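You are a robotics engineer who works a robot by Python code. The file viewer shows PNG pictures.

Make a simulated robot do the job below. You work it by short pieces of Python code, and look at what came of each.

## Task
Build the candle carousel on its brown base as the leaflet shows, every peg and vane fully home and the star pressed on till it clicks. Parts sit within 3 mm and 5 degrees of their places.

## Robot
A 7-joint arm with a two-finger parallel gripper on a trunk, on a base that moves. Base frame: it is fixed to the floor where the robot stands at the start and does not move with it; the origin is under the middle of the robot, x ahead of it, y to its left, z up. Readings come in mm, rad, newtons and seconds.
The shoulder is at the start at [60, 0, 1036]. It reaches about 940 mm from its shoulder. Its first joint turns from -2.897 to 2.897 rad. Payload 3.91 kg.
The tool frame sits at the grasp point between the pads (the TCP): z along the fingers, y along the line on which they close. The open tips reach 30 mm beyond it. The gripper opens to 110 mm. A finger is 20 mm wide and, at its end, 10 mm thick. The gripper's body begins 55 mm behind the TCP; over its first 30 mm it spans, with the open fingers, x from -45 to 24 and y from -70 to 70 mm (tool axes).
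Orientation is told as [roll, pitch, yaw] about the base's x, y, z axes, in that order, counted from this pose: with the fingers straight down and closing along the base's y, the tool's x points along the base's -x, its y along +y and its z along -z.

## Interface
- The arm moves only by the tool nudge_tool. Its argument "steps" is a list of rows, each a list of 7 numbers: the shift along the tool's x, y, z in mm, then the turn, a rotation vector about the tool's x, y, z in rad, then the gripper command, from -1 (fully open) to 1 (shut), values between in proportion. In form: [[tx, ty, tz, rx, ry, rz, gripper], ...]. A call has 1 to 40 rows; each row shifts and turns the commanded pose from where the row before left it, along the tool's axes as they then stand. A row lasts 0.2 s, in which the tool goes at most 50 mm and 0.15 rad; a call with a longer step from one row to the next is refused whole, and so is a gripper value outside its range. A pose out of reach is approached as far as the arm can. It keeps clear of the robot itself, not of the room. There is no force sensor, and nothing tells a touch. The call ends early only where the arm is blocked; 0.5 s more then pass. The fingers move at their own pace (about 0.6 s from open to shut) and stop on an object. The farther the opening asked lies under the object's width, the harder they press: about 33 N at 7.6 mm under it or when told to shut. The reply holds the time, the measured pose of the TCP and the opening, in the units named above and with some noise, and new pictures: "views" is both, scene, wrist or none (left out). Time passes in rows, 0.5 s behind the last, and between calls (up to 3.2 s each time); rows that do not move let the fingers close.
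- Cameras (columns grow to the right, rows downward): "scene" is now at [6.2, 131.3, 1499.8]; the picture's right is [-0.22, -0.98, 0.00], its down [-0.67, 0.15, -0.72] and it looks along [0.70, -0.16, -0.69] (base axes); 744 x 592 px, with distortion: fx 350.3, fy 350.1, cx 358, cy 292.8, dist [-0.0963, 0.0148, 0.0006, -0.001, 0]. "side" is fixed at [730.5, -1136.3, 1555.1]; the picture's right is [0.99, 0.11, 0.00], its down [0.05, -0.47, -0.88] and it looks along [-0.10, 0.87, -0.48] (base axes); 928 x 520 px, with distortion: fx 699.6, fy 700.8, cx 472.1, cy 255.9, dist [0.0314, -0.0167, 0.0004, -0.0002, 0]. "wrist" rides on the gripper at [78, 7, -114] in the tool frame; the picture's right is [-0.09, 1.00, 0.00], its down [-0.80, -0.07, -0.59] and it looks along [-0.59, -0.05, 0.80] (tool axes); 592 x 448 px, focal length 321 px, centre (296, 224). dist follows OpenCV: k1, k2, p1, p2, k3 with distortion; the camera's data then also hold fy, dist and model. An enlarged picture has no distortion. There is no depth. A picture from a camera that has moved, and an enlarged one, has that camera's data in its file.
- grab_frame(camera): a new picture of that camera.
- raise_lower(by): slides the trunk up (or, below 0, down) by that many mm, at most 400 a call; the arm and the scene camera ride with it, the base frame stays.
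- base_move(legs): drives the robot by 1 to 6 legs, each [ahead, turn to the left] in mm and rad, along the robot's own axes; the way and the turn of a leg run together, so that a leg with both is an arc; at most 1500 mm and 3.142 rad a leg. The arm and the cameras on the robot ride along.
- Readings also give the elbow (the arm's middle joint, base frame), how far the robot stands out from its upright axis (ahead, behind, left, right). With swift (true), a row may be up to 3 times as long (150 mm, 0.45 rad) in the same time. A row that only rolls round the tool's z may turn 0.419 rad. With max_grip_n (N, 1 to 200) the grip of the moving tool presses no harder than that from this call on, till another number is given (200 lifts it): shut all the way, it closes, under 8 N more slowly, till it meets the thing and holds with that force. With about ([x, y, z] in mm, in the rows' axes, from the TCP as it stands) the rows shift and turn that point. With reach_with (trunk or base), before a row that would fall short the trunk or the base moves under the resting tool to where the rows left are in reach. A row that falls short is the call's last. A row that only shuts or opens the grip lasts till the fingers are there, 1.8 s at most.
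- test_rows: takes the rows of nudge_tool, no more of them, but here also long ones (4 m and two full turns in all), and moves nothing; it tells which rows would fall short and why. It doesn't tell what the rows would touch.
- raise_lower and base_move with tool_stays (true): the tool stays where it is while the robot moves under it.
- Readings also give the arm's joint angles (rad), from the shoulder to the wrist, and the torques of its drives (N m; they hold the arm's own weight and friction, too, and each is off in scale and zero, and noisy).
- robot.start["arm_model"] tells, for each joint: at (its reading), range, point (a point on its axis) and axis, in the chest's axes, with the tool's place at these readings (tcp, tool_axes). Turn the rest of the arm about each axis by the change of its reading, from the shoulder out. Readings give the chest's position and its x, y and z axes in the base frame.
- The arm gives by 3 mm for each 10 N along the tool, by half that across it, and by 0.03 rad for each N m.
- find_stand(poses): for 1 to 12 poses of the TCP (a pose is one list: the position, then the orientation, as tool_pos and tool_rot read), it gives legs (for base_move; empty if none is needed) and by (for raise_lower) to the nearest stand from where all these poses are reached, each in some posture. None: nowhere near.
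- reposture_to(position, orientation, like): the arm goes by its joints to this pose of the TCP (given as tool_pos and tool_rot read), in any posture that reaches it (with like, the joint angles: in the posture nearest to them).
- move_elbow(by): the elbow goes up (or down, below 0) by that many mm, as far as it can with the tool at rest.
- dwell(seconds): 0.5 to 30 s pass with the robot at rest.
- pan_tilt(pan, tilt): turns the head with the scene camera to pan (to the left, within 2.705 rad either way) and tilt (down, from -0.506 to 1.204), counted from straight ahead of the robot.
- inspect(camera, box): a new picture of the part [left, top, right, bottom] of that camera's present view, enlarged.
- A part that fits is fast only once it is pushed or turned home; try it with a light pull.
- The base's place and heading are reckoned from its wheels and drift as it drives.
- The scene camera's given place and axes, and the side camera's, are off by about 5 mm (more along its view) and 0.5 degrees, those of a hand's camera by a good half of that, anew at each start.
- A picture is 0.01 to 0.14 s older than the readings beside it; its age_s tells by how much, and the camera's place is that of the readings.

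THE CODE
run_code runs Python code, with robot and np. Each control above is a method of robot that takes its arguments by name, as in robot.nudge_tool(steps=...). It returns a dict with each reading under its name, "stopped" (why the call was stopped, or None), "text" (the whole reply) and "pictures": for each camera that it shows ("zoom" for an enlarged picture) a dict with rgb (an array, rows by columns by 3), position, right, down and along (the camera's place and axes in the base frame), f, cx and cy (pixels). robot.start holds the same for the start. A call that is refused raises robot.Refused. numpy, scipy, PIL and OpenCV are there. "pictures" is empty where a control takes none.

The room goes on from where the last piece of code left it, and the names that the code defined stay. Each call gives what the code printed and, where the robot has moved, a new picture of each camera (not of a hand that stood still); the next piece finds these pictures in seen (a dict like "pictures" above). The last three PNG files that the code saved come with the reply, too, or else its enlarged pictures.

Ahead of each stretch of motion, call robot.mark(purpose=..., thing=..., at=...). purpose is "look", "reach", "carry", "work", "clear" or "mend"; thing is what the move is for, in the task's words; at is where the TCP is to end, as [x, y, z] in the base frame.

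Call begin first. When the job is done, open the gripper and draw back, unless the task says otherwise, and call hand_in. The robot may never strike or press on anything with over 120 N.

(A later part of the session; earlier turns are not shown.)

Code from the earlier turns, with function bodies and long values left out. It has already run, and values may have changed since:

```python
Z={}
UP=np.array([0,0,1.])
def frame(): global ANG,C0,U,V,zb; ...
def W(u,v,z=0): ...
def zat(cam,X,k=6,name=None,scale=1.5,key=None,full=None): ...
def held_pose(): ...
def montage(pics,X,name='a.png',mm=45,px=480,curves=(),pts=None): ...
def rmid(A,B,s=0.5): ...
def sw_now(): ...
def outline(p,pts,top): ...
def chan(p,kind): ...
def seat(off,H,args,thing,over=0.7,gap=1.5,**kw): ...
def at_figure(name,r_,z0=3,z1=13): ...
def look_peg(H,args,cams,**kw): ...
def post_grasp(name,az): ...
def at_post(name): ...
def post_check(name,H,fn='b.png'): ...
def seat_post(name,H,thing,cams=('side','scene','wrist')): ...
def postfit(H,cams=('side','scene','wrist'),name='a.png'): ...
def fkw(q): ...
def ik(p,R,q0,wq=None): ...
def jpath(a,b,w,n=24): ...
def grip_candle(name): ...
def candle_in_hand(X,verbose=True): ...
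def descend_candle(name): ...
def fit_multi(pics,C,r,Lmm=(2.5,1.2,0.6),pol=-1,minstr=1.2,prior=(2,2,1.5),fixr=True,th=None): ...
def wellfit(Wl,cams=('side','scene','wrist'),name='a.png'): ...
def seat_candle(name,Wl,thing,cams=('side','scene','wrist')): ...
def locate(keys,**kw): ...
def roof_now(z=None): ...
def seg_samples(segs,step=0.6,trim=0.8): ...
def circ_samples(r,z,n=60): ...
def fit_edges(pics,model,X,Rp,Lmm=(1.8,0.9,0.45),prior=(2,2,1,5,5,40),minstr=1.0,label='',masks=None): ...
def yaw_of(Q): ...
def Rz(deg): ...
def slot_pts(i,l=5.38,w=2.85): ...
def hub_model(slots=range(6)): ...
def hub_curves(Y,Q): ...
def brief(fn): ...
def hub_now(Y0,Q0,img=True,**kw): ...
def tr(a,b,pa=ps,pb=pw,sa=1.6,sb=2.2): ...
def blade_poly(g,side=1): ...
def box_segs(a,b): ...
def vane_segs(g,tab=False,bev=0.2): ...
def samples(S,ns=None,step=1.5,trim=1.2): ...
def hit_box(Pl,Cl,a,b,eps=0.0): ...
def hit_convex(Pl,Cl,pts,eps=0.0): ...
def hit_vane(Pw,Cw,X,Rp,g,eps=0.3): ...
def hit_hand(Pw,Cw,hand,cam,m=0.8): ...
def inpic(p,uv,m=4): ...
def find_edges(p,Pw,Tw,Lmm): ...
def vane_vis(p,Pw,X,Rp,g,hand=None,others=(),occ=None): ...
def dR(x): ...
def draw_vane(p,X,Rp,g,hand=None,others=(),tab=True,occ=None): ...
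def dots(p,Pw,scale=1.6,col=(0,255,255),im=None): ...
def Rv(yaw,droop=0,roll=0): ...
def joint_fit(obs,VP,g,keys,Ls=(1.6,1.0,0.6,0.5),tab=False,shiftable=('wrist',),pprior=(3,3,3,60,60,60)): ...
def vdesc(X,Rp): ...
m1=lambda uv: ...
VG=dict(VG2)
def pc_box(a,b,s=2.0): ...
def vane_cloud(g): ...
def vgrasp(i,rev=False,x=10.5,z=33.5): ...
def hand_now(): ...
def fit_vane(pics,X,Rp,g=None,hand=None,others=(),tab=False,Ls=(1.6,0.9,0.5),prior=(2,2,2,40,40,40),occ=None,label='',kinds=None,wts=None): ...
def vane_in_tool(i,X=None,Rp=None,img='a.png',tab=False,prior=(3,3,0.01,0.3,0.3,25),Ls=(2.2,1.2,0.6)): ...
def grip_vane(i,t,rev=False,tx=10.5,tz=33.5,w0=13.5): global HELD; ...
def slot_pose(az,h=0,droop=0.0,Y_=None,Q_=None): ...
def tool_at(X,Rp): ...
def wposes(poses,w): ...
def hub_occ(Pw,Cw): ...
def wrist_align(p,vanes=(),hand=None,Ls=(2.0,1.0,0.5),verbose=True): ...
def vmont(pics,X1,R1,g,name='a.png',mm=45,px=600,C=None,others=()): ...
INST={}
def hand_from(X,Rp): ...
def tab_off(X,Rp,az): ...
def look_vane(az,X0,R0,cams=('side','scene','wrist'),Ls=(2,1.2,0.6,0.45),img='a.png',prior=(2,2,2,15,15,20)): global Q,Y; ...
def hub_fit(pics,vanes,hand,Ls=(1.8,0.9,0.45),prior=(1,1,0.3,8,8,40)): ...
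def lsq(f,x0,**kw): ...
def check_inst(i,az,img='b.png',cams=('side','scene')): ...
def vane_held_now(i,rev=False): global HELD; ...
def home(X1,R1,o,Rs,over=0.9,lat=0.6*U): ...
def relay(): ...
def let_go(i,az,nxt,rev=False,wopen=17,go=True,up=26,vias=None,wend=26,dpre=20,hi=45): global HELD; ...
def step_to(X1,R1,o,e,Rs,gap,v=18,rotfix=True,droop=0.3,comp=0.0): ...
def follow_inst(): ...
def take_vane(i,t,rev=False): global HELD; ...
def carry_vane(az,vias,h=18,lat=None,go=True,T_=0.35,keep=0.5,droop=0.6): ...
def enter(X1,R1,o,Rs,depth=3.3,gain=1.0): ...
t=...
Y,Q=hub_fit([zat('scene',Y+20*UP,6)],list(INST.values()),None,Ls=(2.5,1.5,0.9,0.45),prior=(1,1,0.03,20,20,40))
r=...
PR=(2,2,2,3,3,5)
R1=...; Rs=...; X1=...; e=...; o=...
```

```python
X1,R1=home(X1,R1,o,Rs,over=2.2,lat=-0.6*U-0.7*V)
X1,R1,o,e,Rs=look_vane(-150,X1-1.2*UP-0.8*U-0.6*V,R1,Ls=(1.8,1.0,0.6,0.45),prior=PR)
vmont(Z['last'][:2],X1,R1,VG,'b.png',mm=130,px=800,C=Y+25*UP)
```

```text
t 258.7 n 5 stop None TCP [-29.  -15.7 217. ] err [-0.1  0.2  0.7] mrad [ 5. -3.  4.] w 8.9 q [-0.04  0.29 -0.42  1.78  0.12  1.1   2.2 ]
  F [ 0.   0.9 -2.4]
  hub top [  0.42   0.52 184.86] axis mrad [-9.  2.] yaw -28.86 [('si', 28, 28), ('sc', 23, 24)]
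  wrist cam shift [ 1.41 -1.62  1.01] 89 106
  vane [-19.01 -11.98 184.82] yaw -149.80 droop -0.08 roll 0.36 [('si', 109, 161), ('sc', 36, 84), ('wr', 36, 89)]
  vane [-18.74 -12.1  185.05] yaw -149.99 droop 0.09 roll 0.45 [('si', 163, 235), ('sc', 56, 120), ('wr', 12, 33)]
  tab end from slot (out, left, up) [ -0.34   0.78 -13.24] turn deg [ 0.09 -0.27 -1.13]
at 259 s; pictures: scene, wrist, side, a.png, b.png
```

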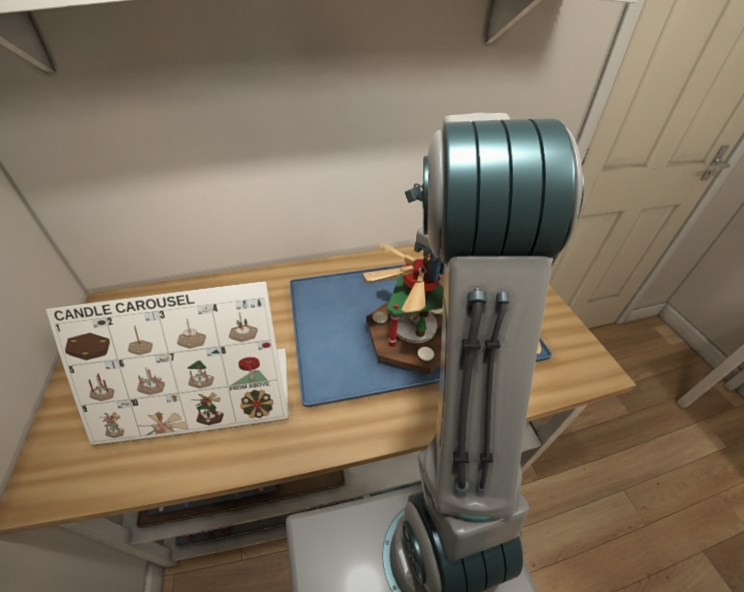

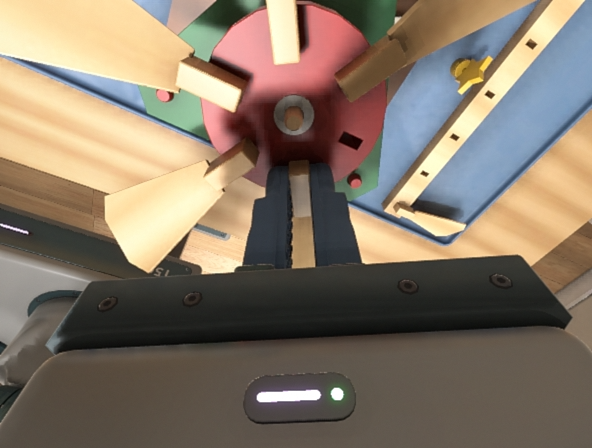

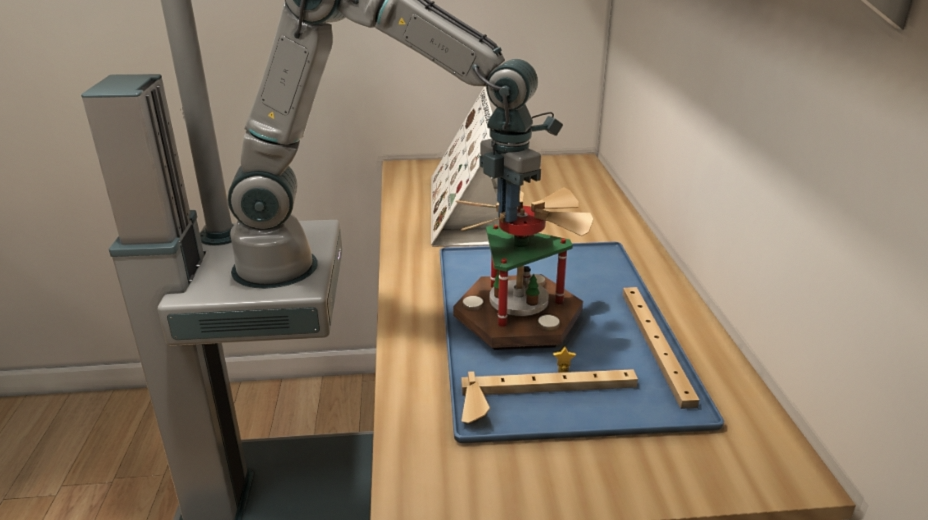

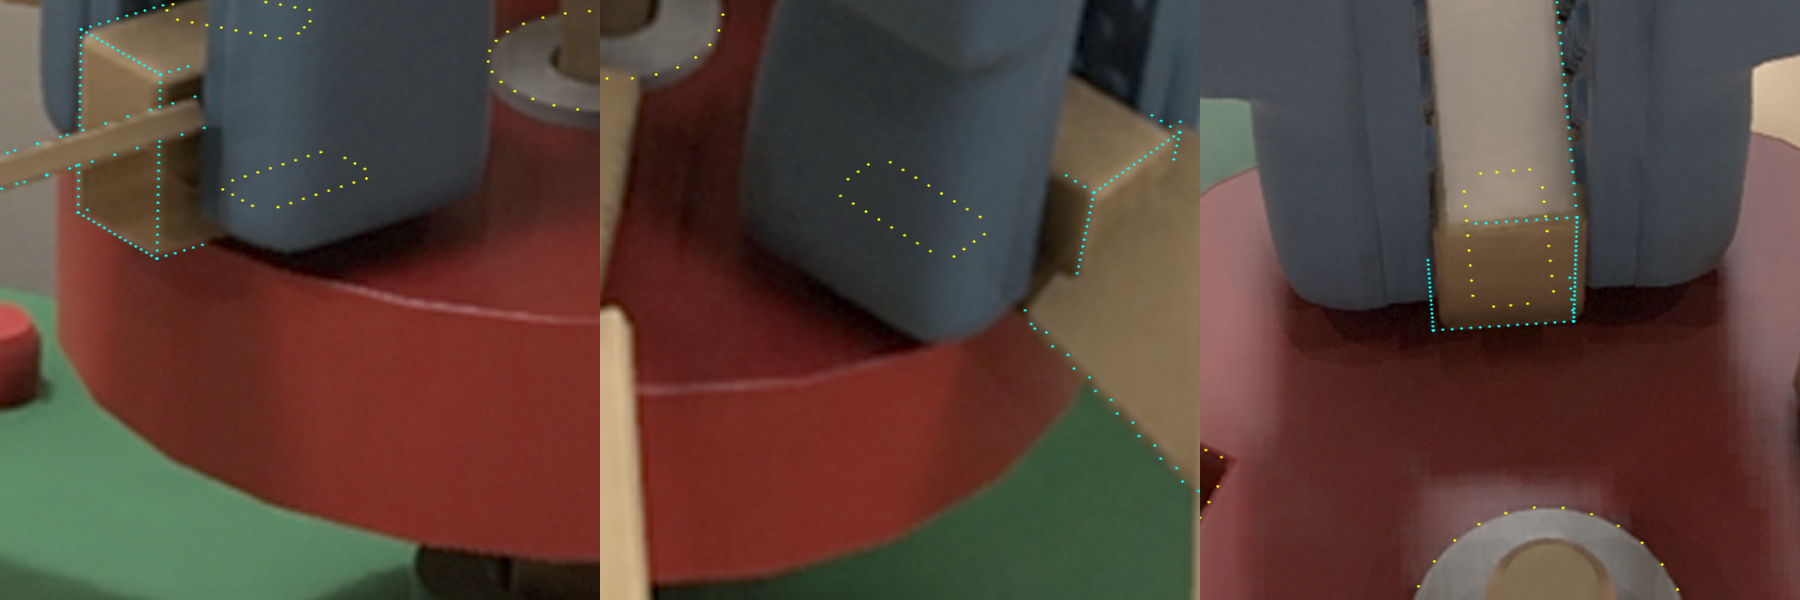

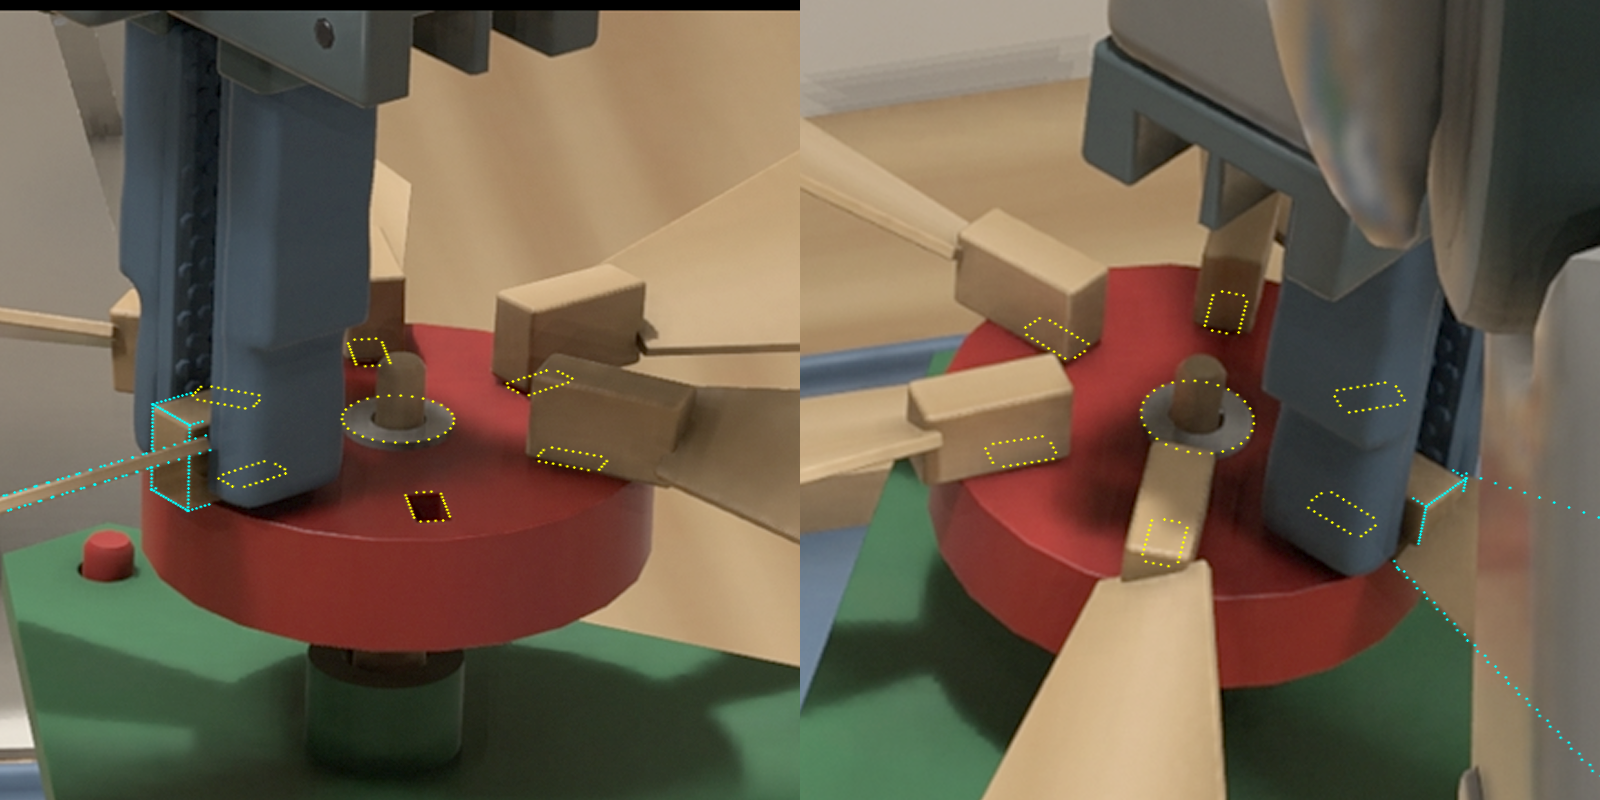

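```python
r=let_go(2,-150,1,up=30,vias=lambda p0,Rc,pre,Rg:[(W(-45,-85,255),rmid(Rc,Rg,0.4),22,200),(W(-100,-212,200),Rg,26,220)])
if r:
    t,X1,R1=vane_in_tool(1)
```

```text
{'hub/tip': (2.5, 0), 'vane2/tip': (2.4, 0), 'vane4/tip': (5.8, 0)} (77.0, 16, 38) every row is in reach 17
t 260.3 n 4 stop None TCP [-31.4 -24.1 246.7] err [-0.9 -0.3 -0.6] mrad [ 2. -3. -4.] w 16.8 q [-0.03  0.26 -0.42  1.73  0.1   1.18  2.15]
t 263.5 n 13 stop None TCP [-106.  -211.8   35. ] err [-0.1 -0.7 -1. ] mrad [ 5.  2. -3.] w 25.9 q [ 0.56  0.62 -0.27  1.84  0.29  0.76  0.59]
  wrist [-106.78 -198.08  -17.4 ] yaw -90.43 droop 2.90 roll 0.00 [('wr', 128, 208)]
  origin in tool [10.8  -0.75 53.07]
at 263 s; pictures: scene, wrist, side, a.png
```

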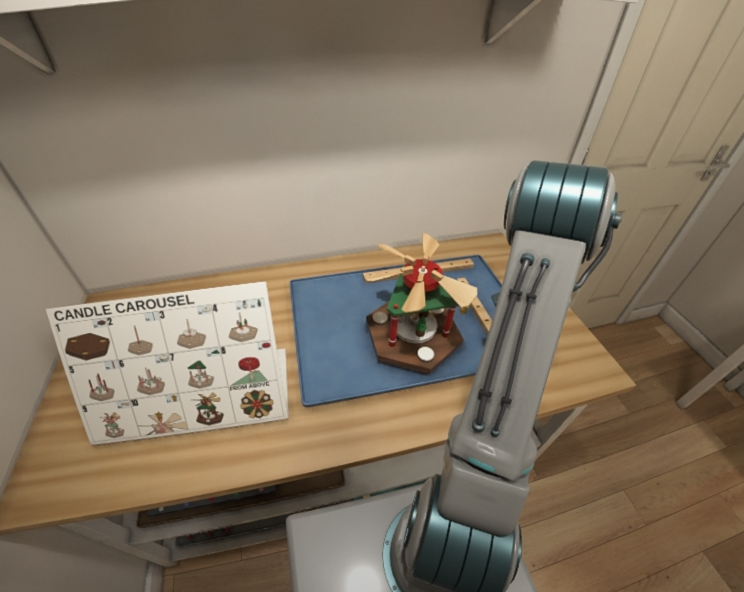

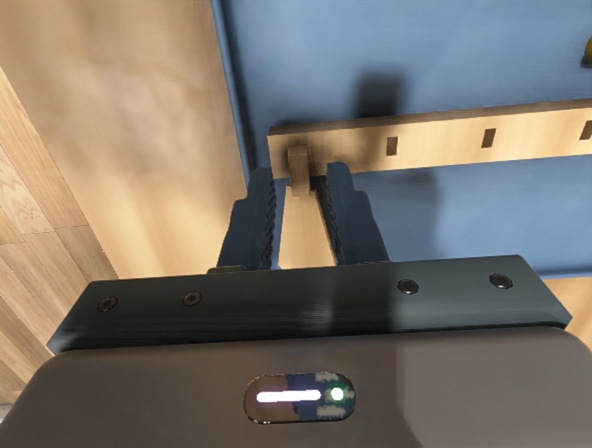

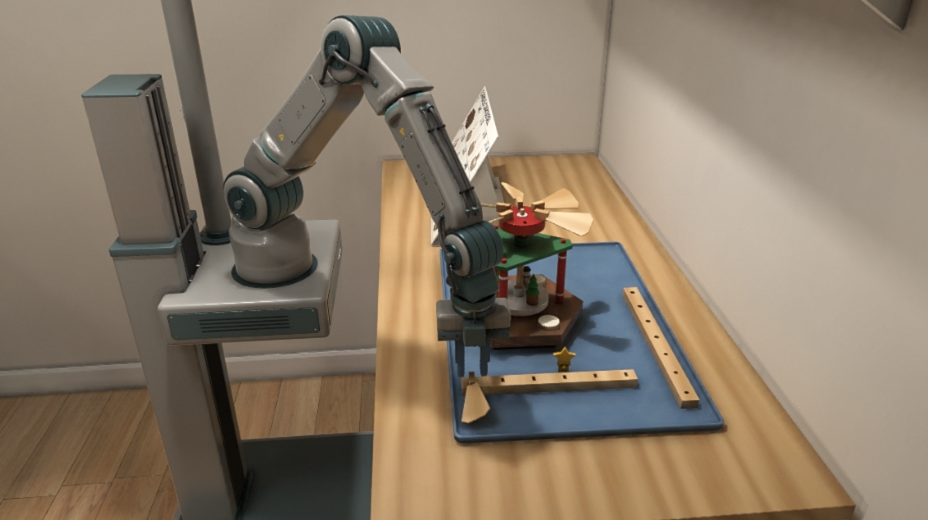

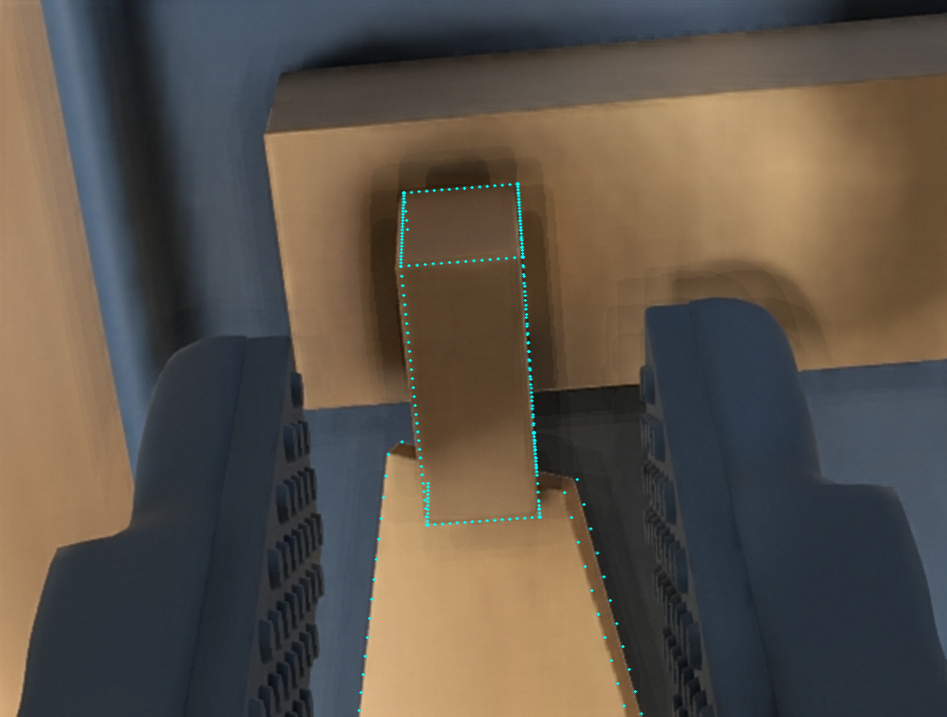

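```python
r=take_vane(1,t)
Y,Q=hub_fit([zat('scene',Y+20*UP,6),zat('side',Y+20*UP,6)],list(INST.values()),None,Ls=(2.5,1.5,0.9,0.45),prior=(1,1,0.1,20,20,40));follow_inst();relay()
Z['s9_star']=zat('side',W(56.8,-167,-8),6);Z['tip_pics']=[zat('side',Y+25*UP,6),zat('scene',Y+25*UP,6)]
montage(Z['tip_pics'],Y+25*UP,'b.png',mm=120,px=800)
```

```text
t 265.0 n 4 stop None TCP [-106.8 -210.2   15.1] err [-0.   0.1 -1.2] mrad [ 5.  1. -3.] w 16.9 q [ 0.56  0.66 -0.26  1.85  0.3   0.71  0.58]
  wrist [-107.49 -197.62  -17.4 ] yaw -90.02 droop 2.90 roll 0.00 [('wr', 102, 177)]
  origin in tool [10.81 -0.76 33.18]
t 265.8 n 2 stop None TCP [-107.2 -210.4   15.1] err [ 0.3 -0.1 -1.2] mrad [ 5.  2. -3.] w 9.0 q [ 0.56  0.66 -0.26  1.85  0.3   0.71  0.58]
  F [ 1.3 -0.7 -1.5]
  hub top [  0.31   0.53 184.81] axis mrad [ 5. 10.] yaw -28.74 [('sc', 75, 75), ('si', 93, 94)]
at 266 s; pictures: scene, wrist, side, n.png, a.png, b.png
```

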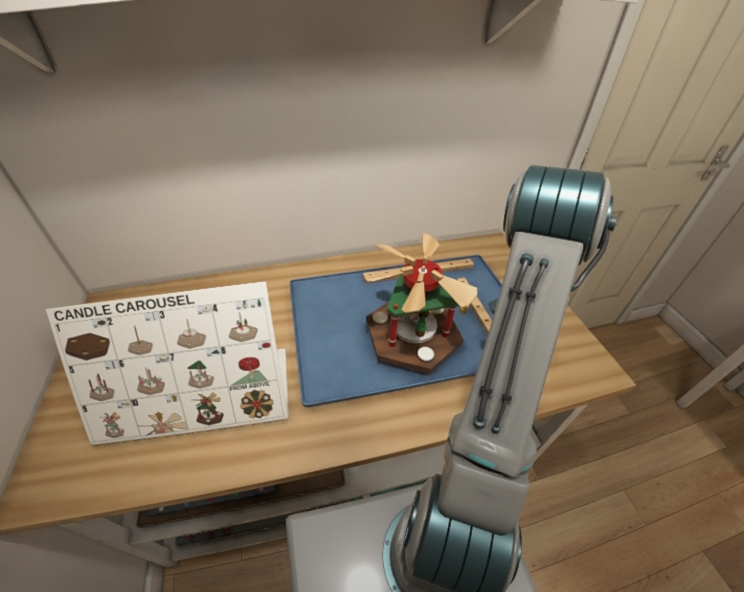

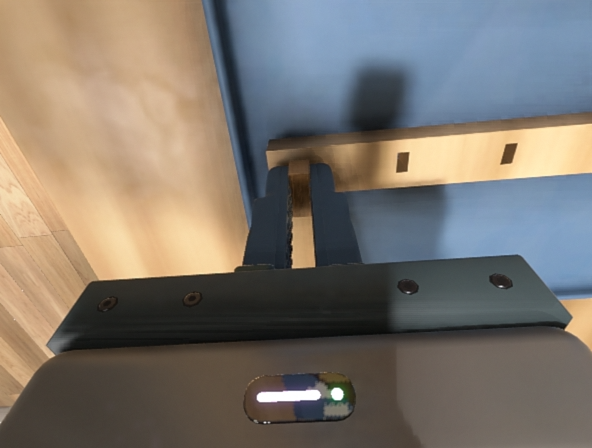

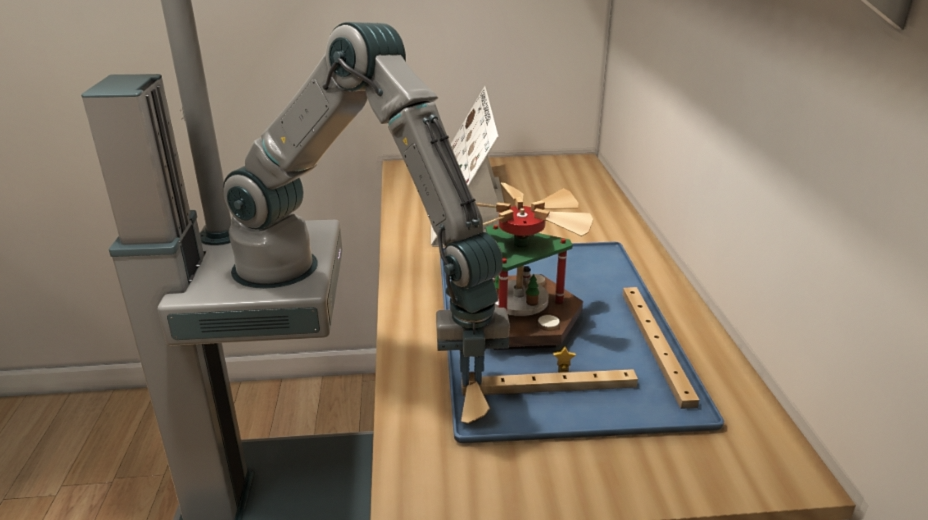

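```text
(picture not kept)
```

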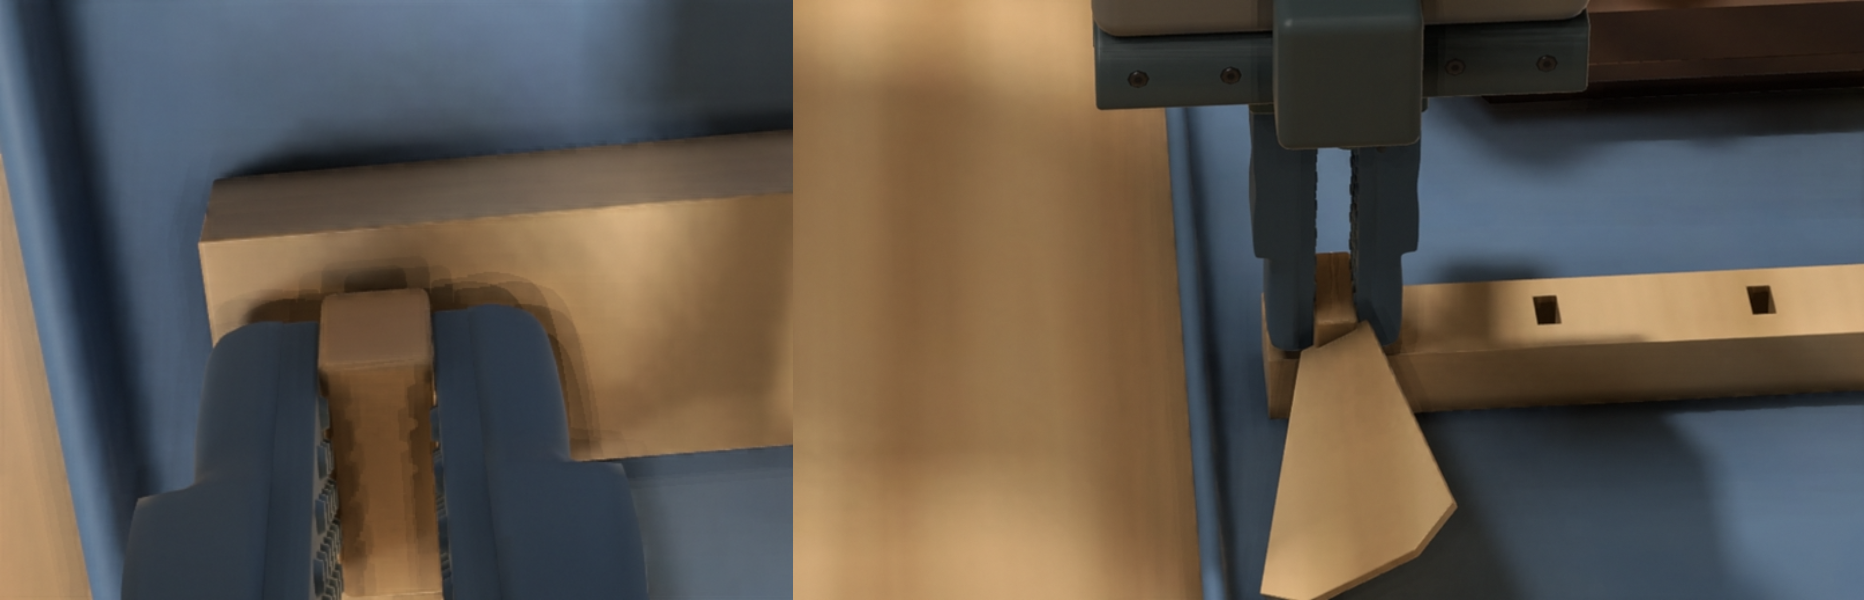

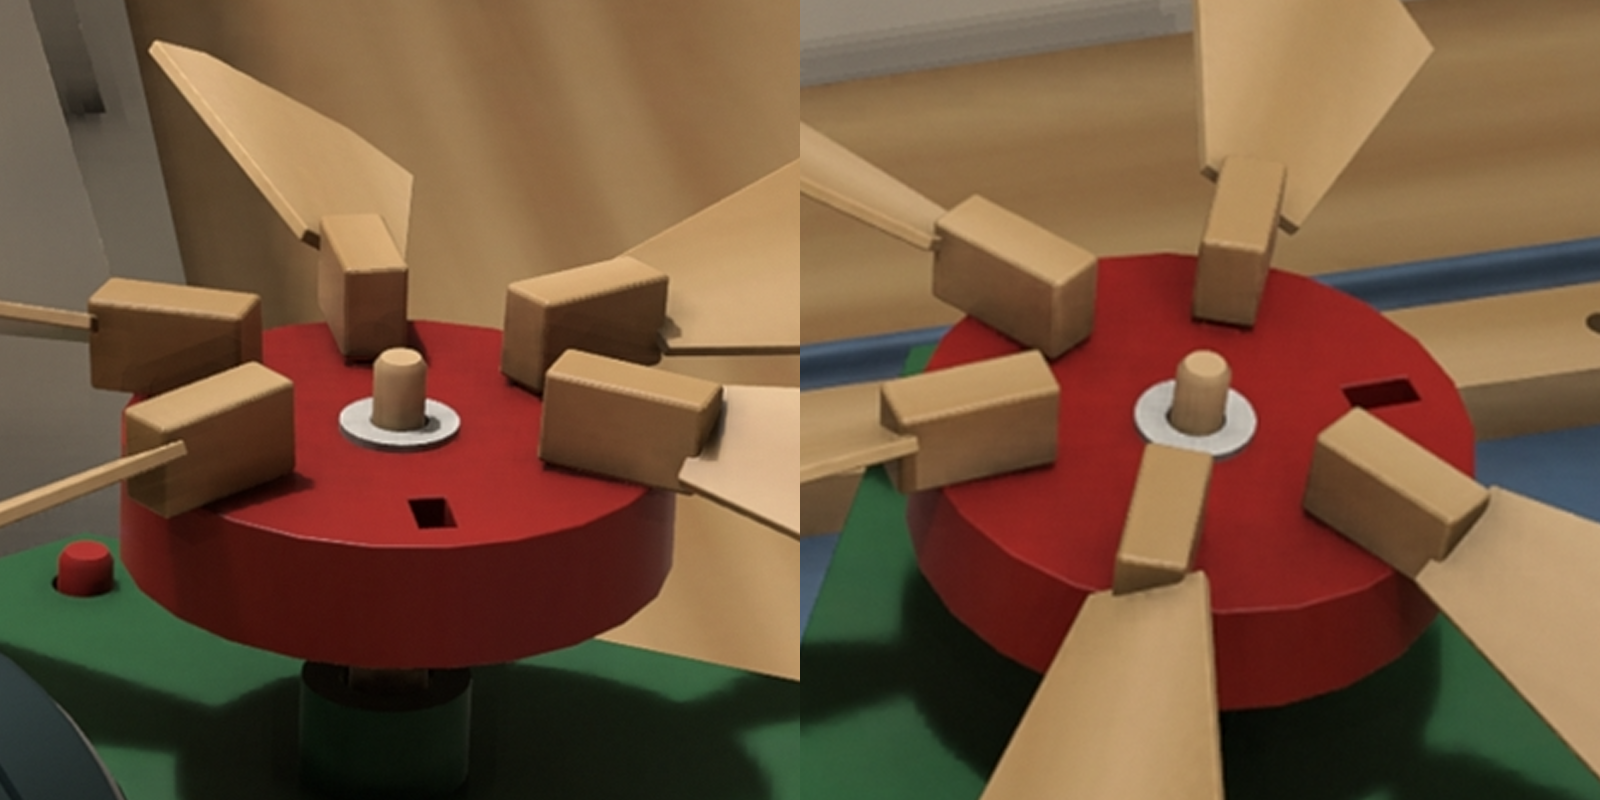

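```python
r=carry_vane(-90,lambda p0,Rc,pt,Rtt:[(p0+110*UP+8*U,Rc,0,180),(W(-60,-170,225),rmid(Rc,Rtt,0.5),0,220),(W(-4,-50,262),Rtt,0,220),(pt+15*UP,Rtt,0,130)],droop=0.3)
if r:
    X1,R1,o,e,Rs=look_vane(-90,*held_pose(),Ls=(2.5,1.3,0.7,0.45),prior=(2,2,2,4,4,6))
```

```text
{'tray/held': (7.3, 0), 'vrack/tip': (6.6, 0), 'vrack/held': (0.2, 0), 'hub/held': (4.3, 14), 'vane2/tip': (9.9, 14), 'vane3/tip': (9.9, 14)} (62.7, 0, 39) every row is in reach 15
t 269.3 n 15 stop None TCP [  0.2 -33.7 236.3] err [-2.  -0.2 -0. ] mrad [ 5.  2. -1.] w 9.0 q [ 0.12  0.34 -0.26  1.63  0.1   1.19  1.16]
  hub top [  0.11   0.46 184.81] axis mrad [ 8. 11.] yaw -28.93 [('si', 3, 3), ('sc', 57, 57)]
  wrist cam shift [ 0.67 -0.5   1.35] 78 80
  vane [  0.06 -23.47 203.36] yaw -88.72 droop 0.33 roll 0.08 [('si', 98, 128), ('sc', 37, 108), ('wr', 39, 62)]
  vane [  0.02 -23.45 203.46] yaw -88.71 droop 0.37 roll 0.12 [('si', 103, 157), ('sc', 56, 117), ('wr', 49, 64)]
  tab end from slot (out, left, up) [ 0.54 -0.52  4.66] turn deg [0.58 1.02 0.22]
at 269 s; pictures: scene, wrist, side, a.png
```

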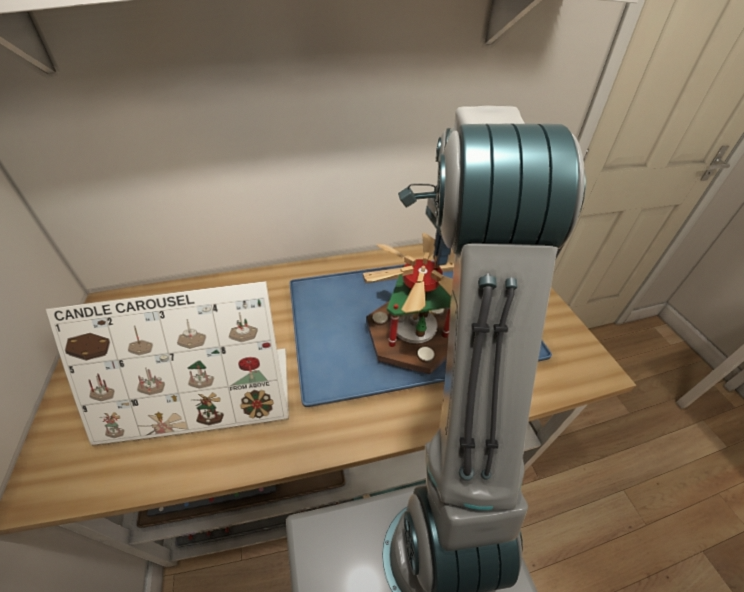

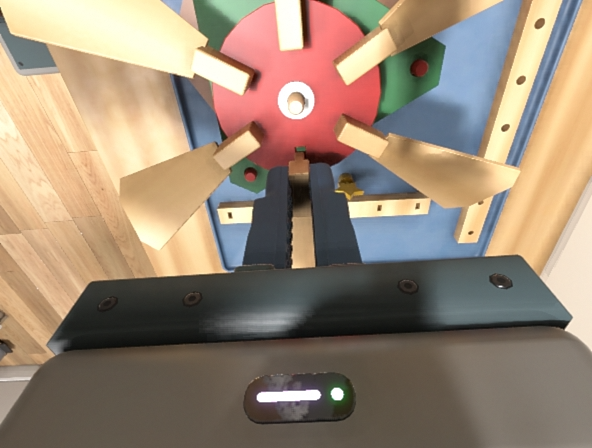

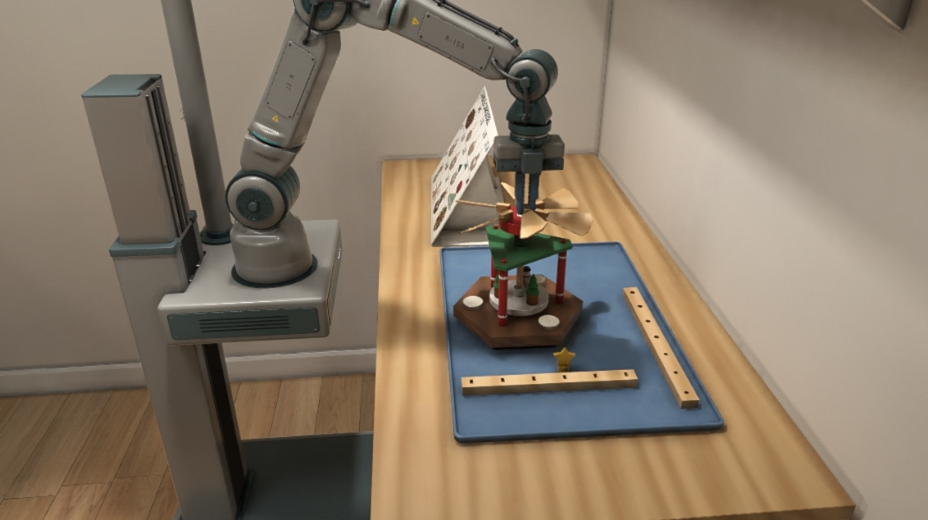

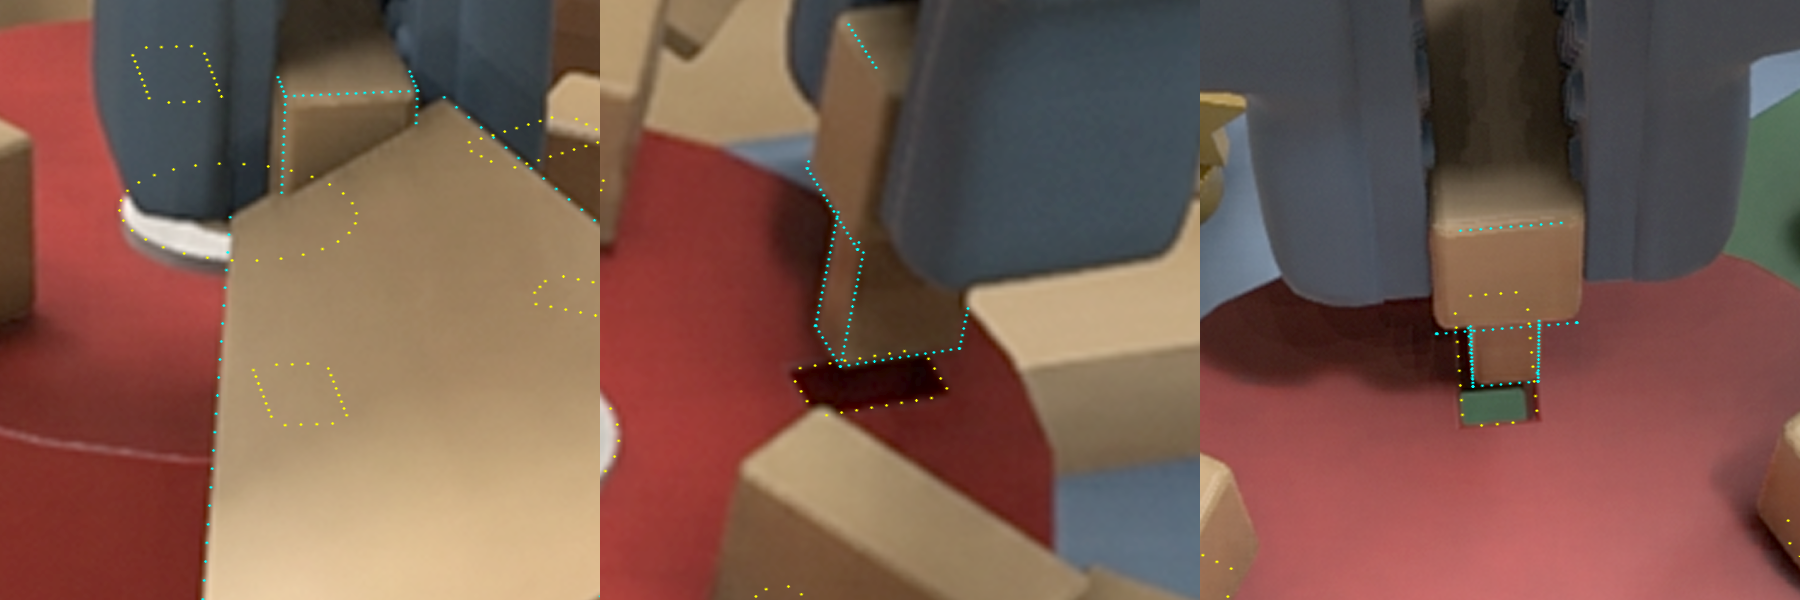

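```python
Y,Q=hub_fit(Z['tip_pics'],list(INST.values()),None,prior=(1,1,0.1,20,20,40))
_hub_fit=hub_fit
def hub_fit(pics,vanes,hand,**kw): return Y,Q
o,e,Rs=tab_off(X1,R1,-90);print(o)
X1,R1=step_to(X1,R1,o*np.array([0.6,0.6,1]),e,Rs,1.3,v=12,rotfix=False)
X1,R1,o,e,Rs=look_vane(-90,X1,R1,prior=PR)
hub_fit=_hub_fit
if abs(o[0])<0.7 and abs(o[1])<0.7:
    X1,R1=enter(X1,R1,o,Rs,depth=3.5,gain=0.7)
    X1,R1,o,e,Rs=look_vane(-90,X1,R1,Ls=(2.2,1.2,0.6,0.45),img='b.png',prior=PR)
```

```text
hub top [  0.31   0.56 184.81] axis mrad [ 6. 10.] yaw -28.72 [('si', 94, 94), ('sc', 74, 74)]
[ 0.63 -0.82  4.71]
  tracking [-1.   -0.92  0.  ]
t 270.0 n 3 stop None TCP [  1.2 -32.9 233.1] err [-0.8  0.5  0.4] mrad [ 4.  2. -1.] w 9.0 q [ 0.12  0.35 -0.26  1.63  0.1   1.18  1.16]
  wrist cam shift [ 1.29 -0.27  1.57] 74 78
  vane [  1.27 -22.15 200.55] yaw -88.49 droop 0.52 roll 0.08 [('si', 84, 128), ('sc', 80, 140), ('wr', 45, 145)]
  vane [  1.32 -22.36 200.66] yaw -88.55 droop 0.50 roll 0.06 [('si', 92, 157), ('sc', 67, 111), ('wr', 49, 74)]
  tab end from slot (out, left, up) [-0.48  0.52  1.91] turn deg [0.43 1.04 0.17]
t 271.0 n 4 stop None TCP [  0.8 -33.3 226.9] err [-0.9  0.5 -1.1] mrad [ 5.  2. -0.] w 9.0 q [ 0.12  0.35 -0.26  1.65  0.1   1.16  1.16]
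  F [-1.4  1.   0.9]
  hub top [  0.79   0.61 184.43] axis mrad [8. 8.] yaw -33.42 [('si', 1, 1), ('sc', 44, 46)]
  wrist cam shift [1.72 0.09 0.91] 72 73
  vane [  1.74 -22.29 193.71] yaw -89.10 droop 0.19 roll 0.01 [('si', 85, 126), ('sc', 63, 109), ('wr', 36, 101)]
  vane [  1.46 -22.31 193.84] yaw -88.91 droop 0.20 roll 0.13 [('si', 97, 157), ('sc', 36, 79), ('wr', 25, 55)]
  tab end from slot (out, left, up) [-0.59  2.61 -4.45] turn deg [0.59 0.67 4.5 ]
at 271 s; pictures: scene, wrist, side, a.png, b.png
```

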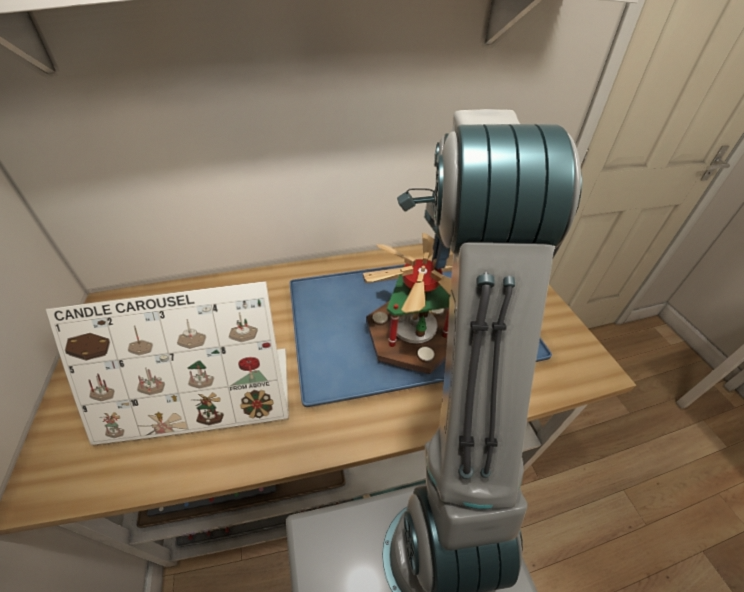

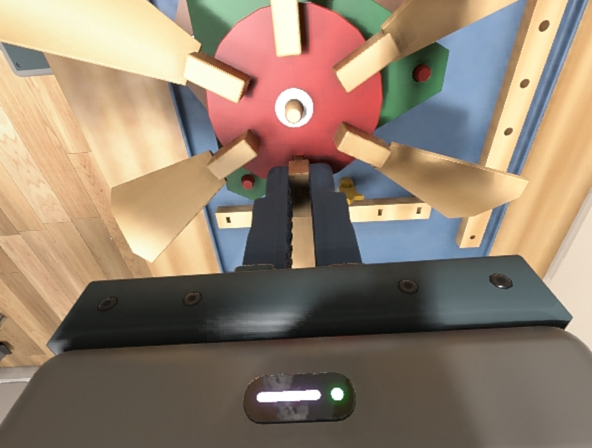

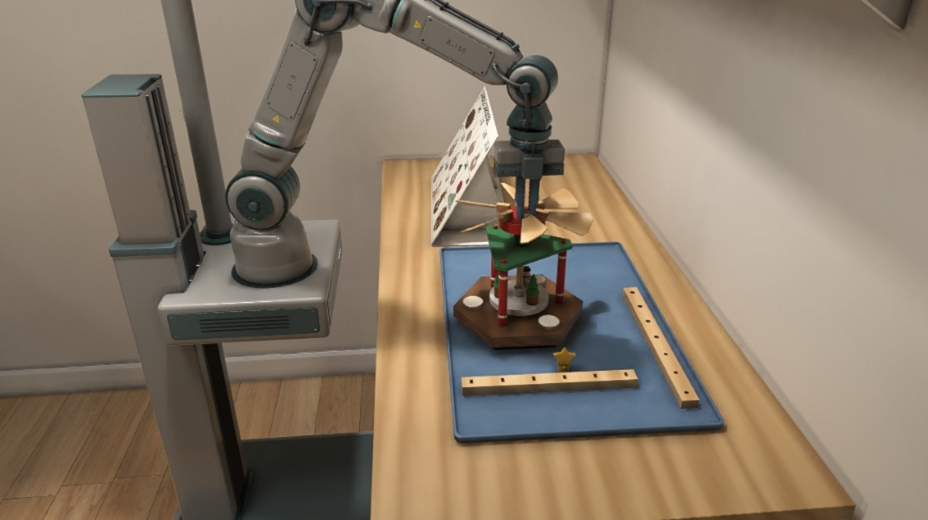

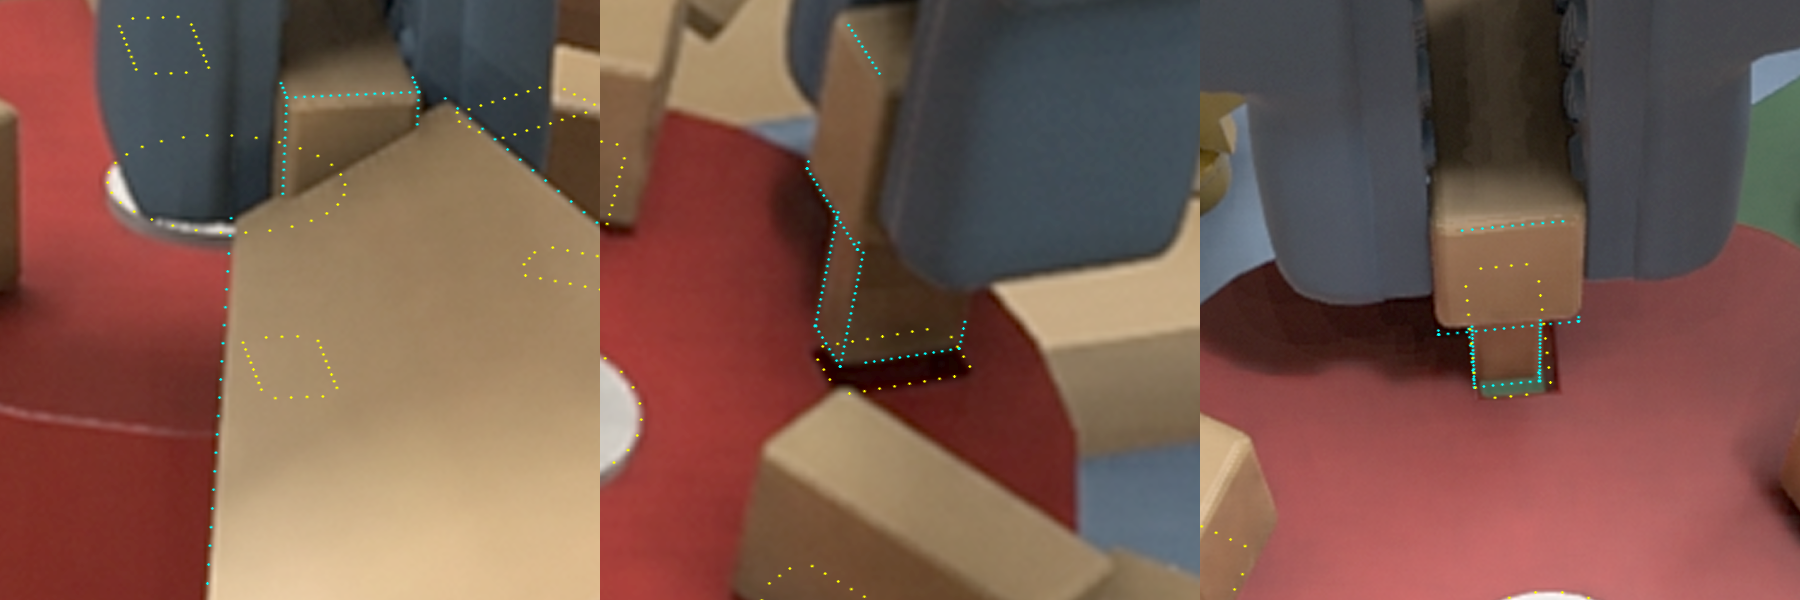

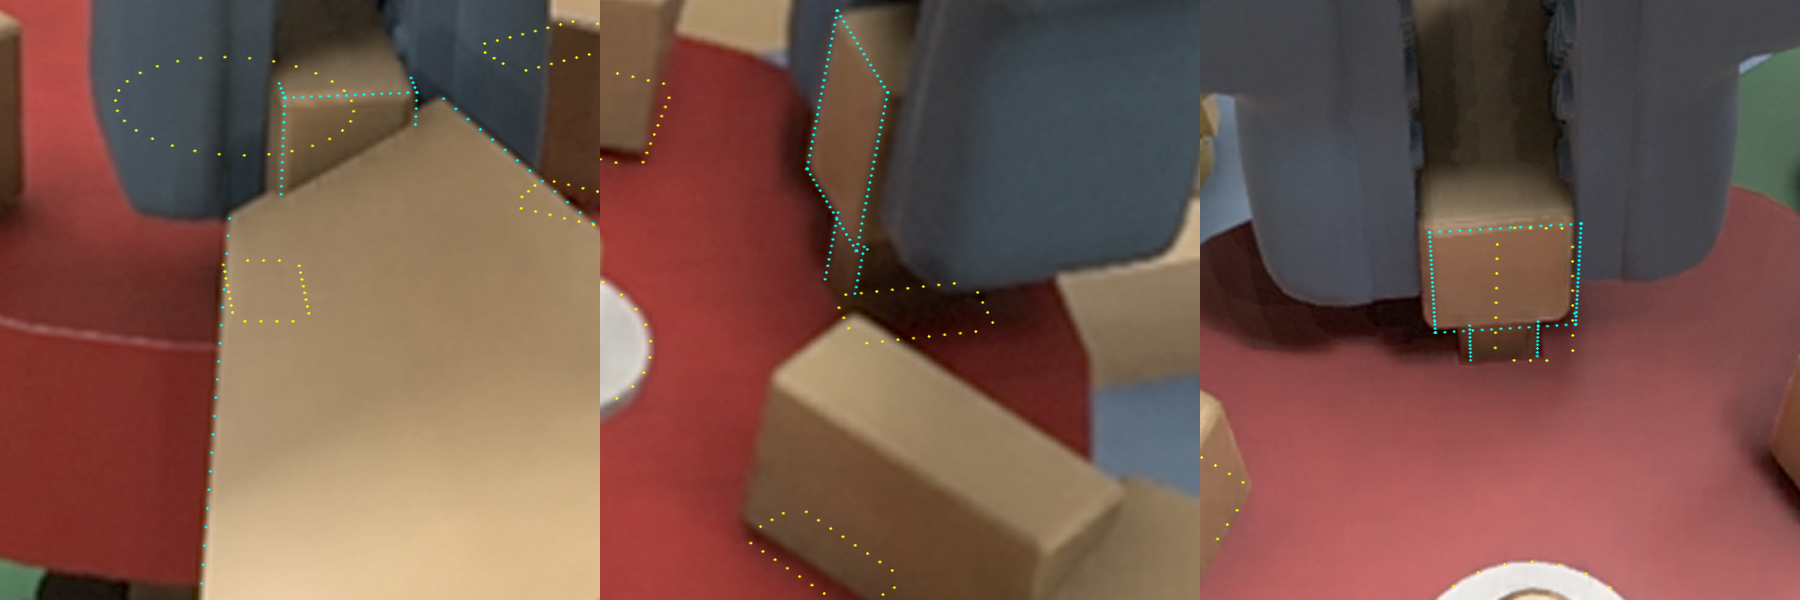

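```python
Y,Q=hub_fit(Z['tip_pics'],[],None,prior=(1,1,0.1,20,20,40)) if False else (W(0.31,0.56,184.81)-20*UP,Rz(-28.75))
follow_inst();o,e,Rs=tab_off(X1,R1,-90);print(o)
X1,R1=home(X1,R1,o,Rs,over=1.9,lat=0*U-0.3*V)
pics=[zat('side',Y+25*UP,6),zat('scene',Y+25*UP,6),zat('wrist',Y+25*UP-15*V,2.5)]
montage(pics,Y+25*UP-15*V,'a.png',mm=90,px=620)
X1,R1=fit_vane(pics[:2],X1-0.5*UP,R1,hand=hand_from(X1,R1),occ=hub_occ,others=list(INST.values()),prior=PR,label='vane1');print(tab_off(X1,R1,-90)[:2])
```

```text
[-0.48  0.66 -4.59]
t 272.1 n 4 stop None TCP [ -0.6 -32.9 217.5] err [-1.9  0.9  0.9] mrad [ 4.  1. -2.] w 9.0 q [ 0.12  0.36 -0.26  1.66  0.1   1.14  1.15]
  F [ 1.  -1.  -4.5]
  vane1 [  1.18 -22.87 184.11] yaw -88.74 droop 0.25 roll 0.11 [('si', 125, 158), ('sc', 14, 47)]
(array([  0.06,   0.38, -14.33]), array([0.11, 0.25, 0.01]))
at 272 s; pictures: scene, wrist, side, a.png
```

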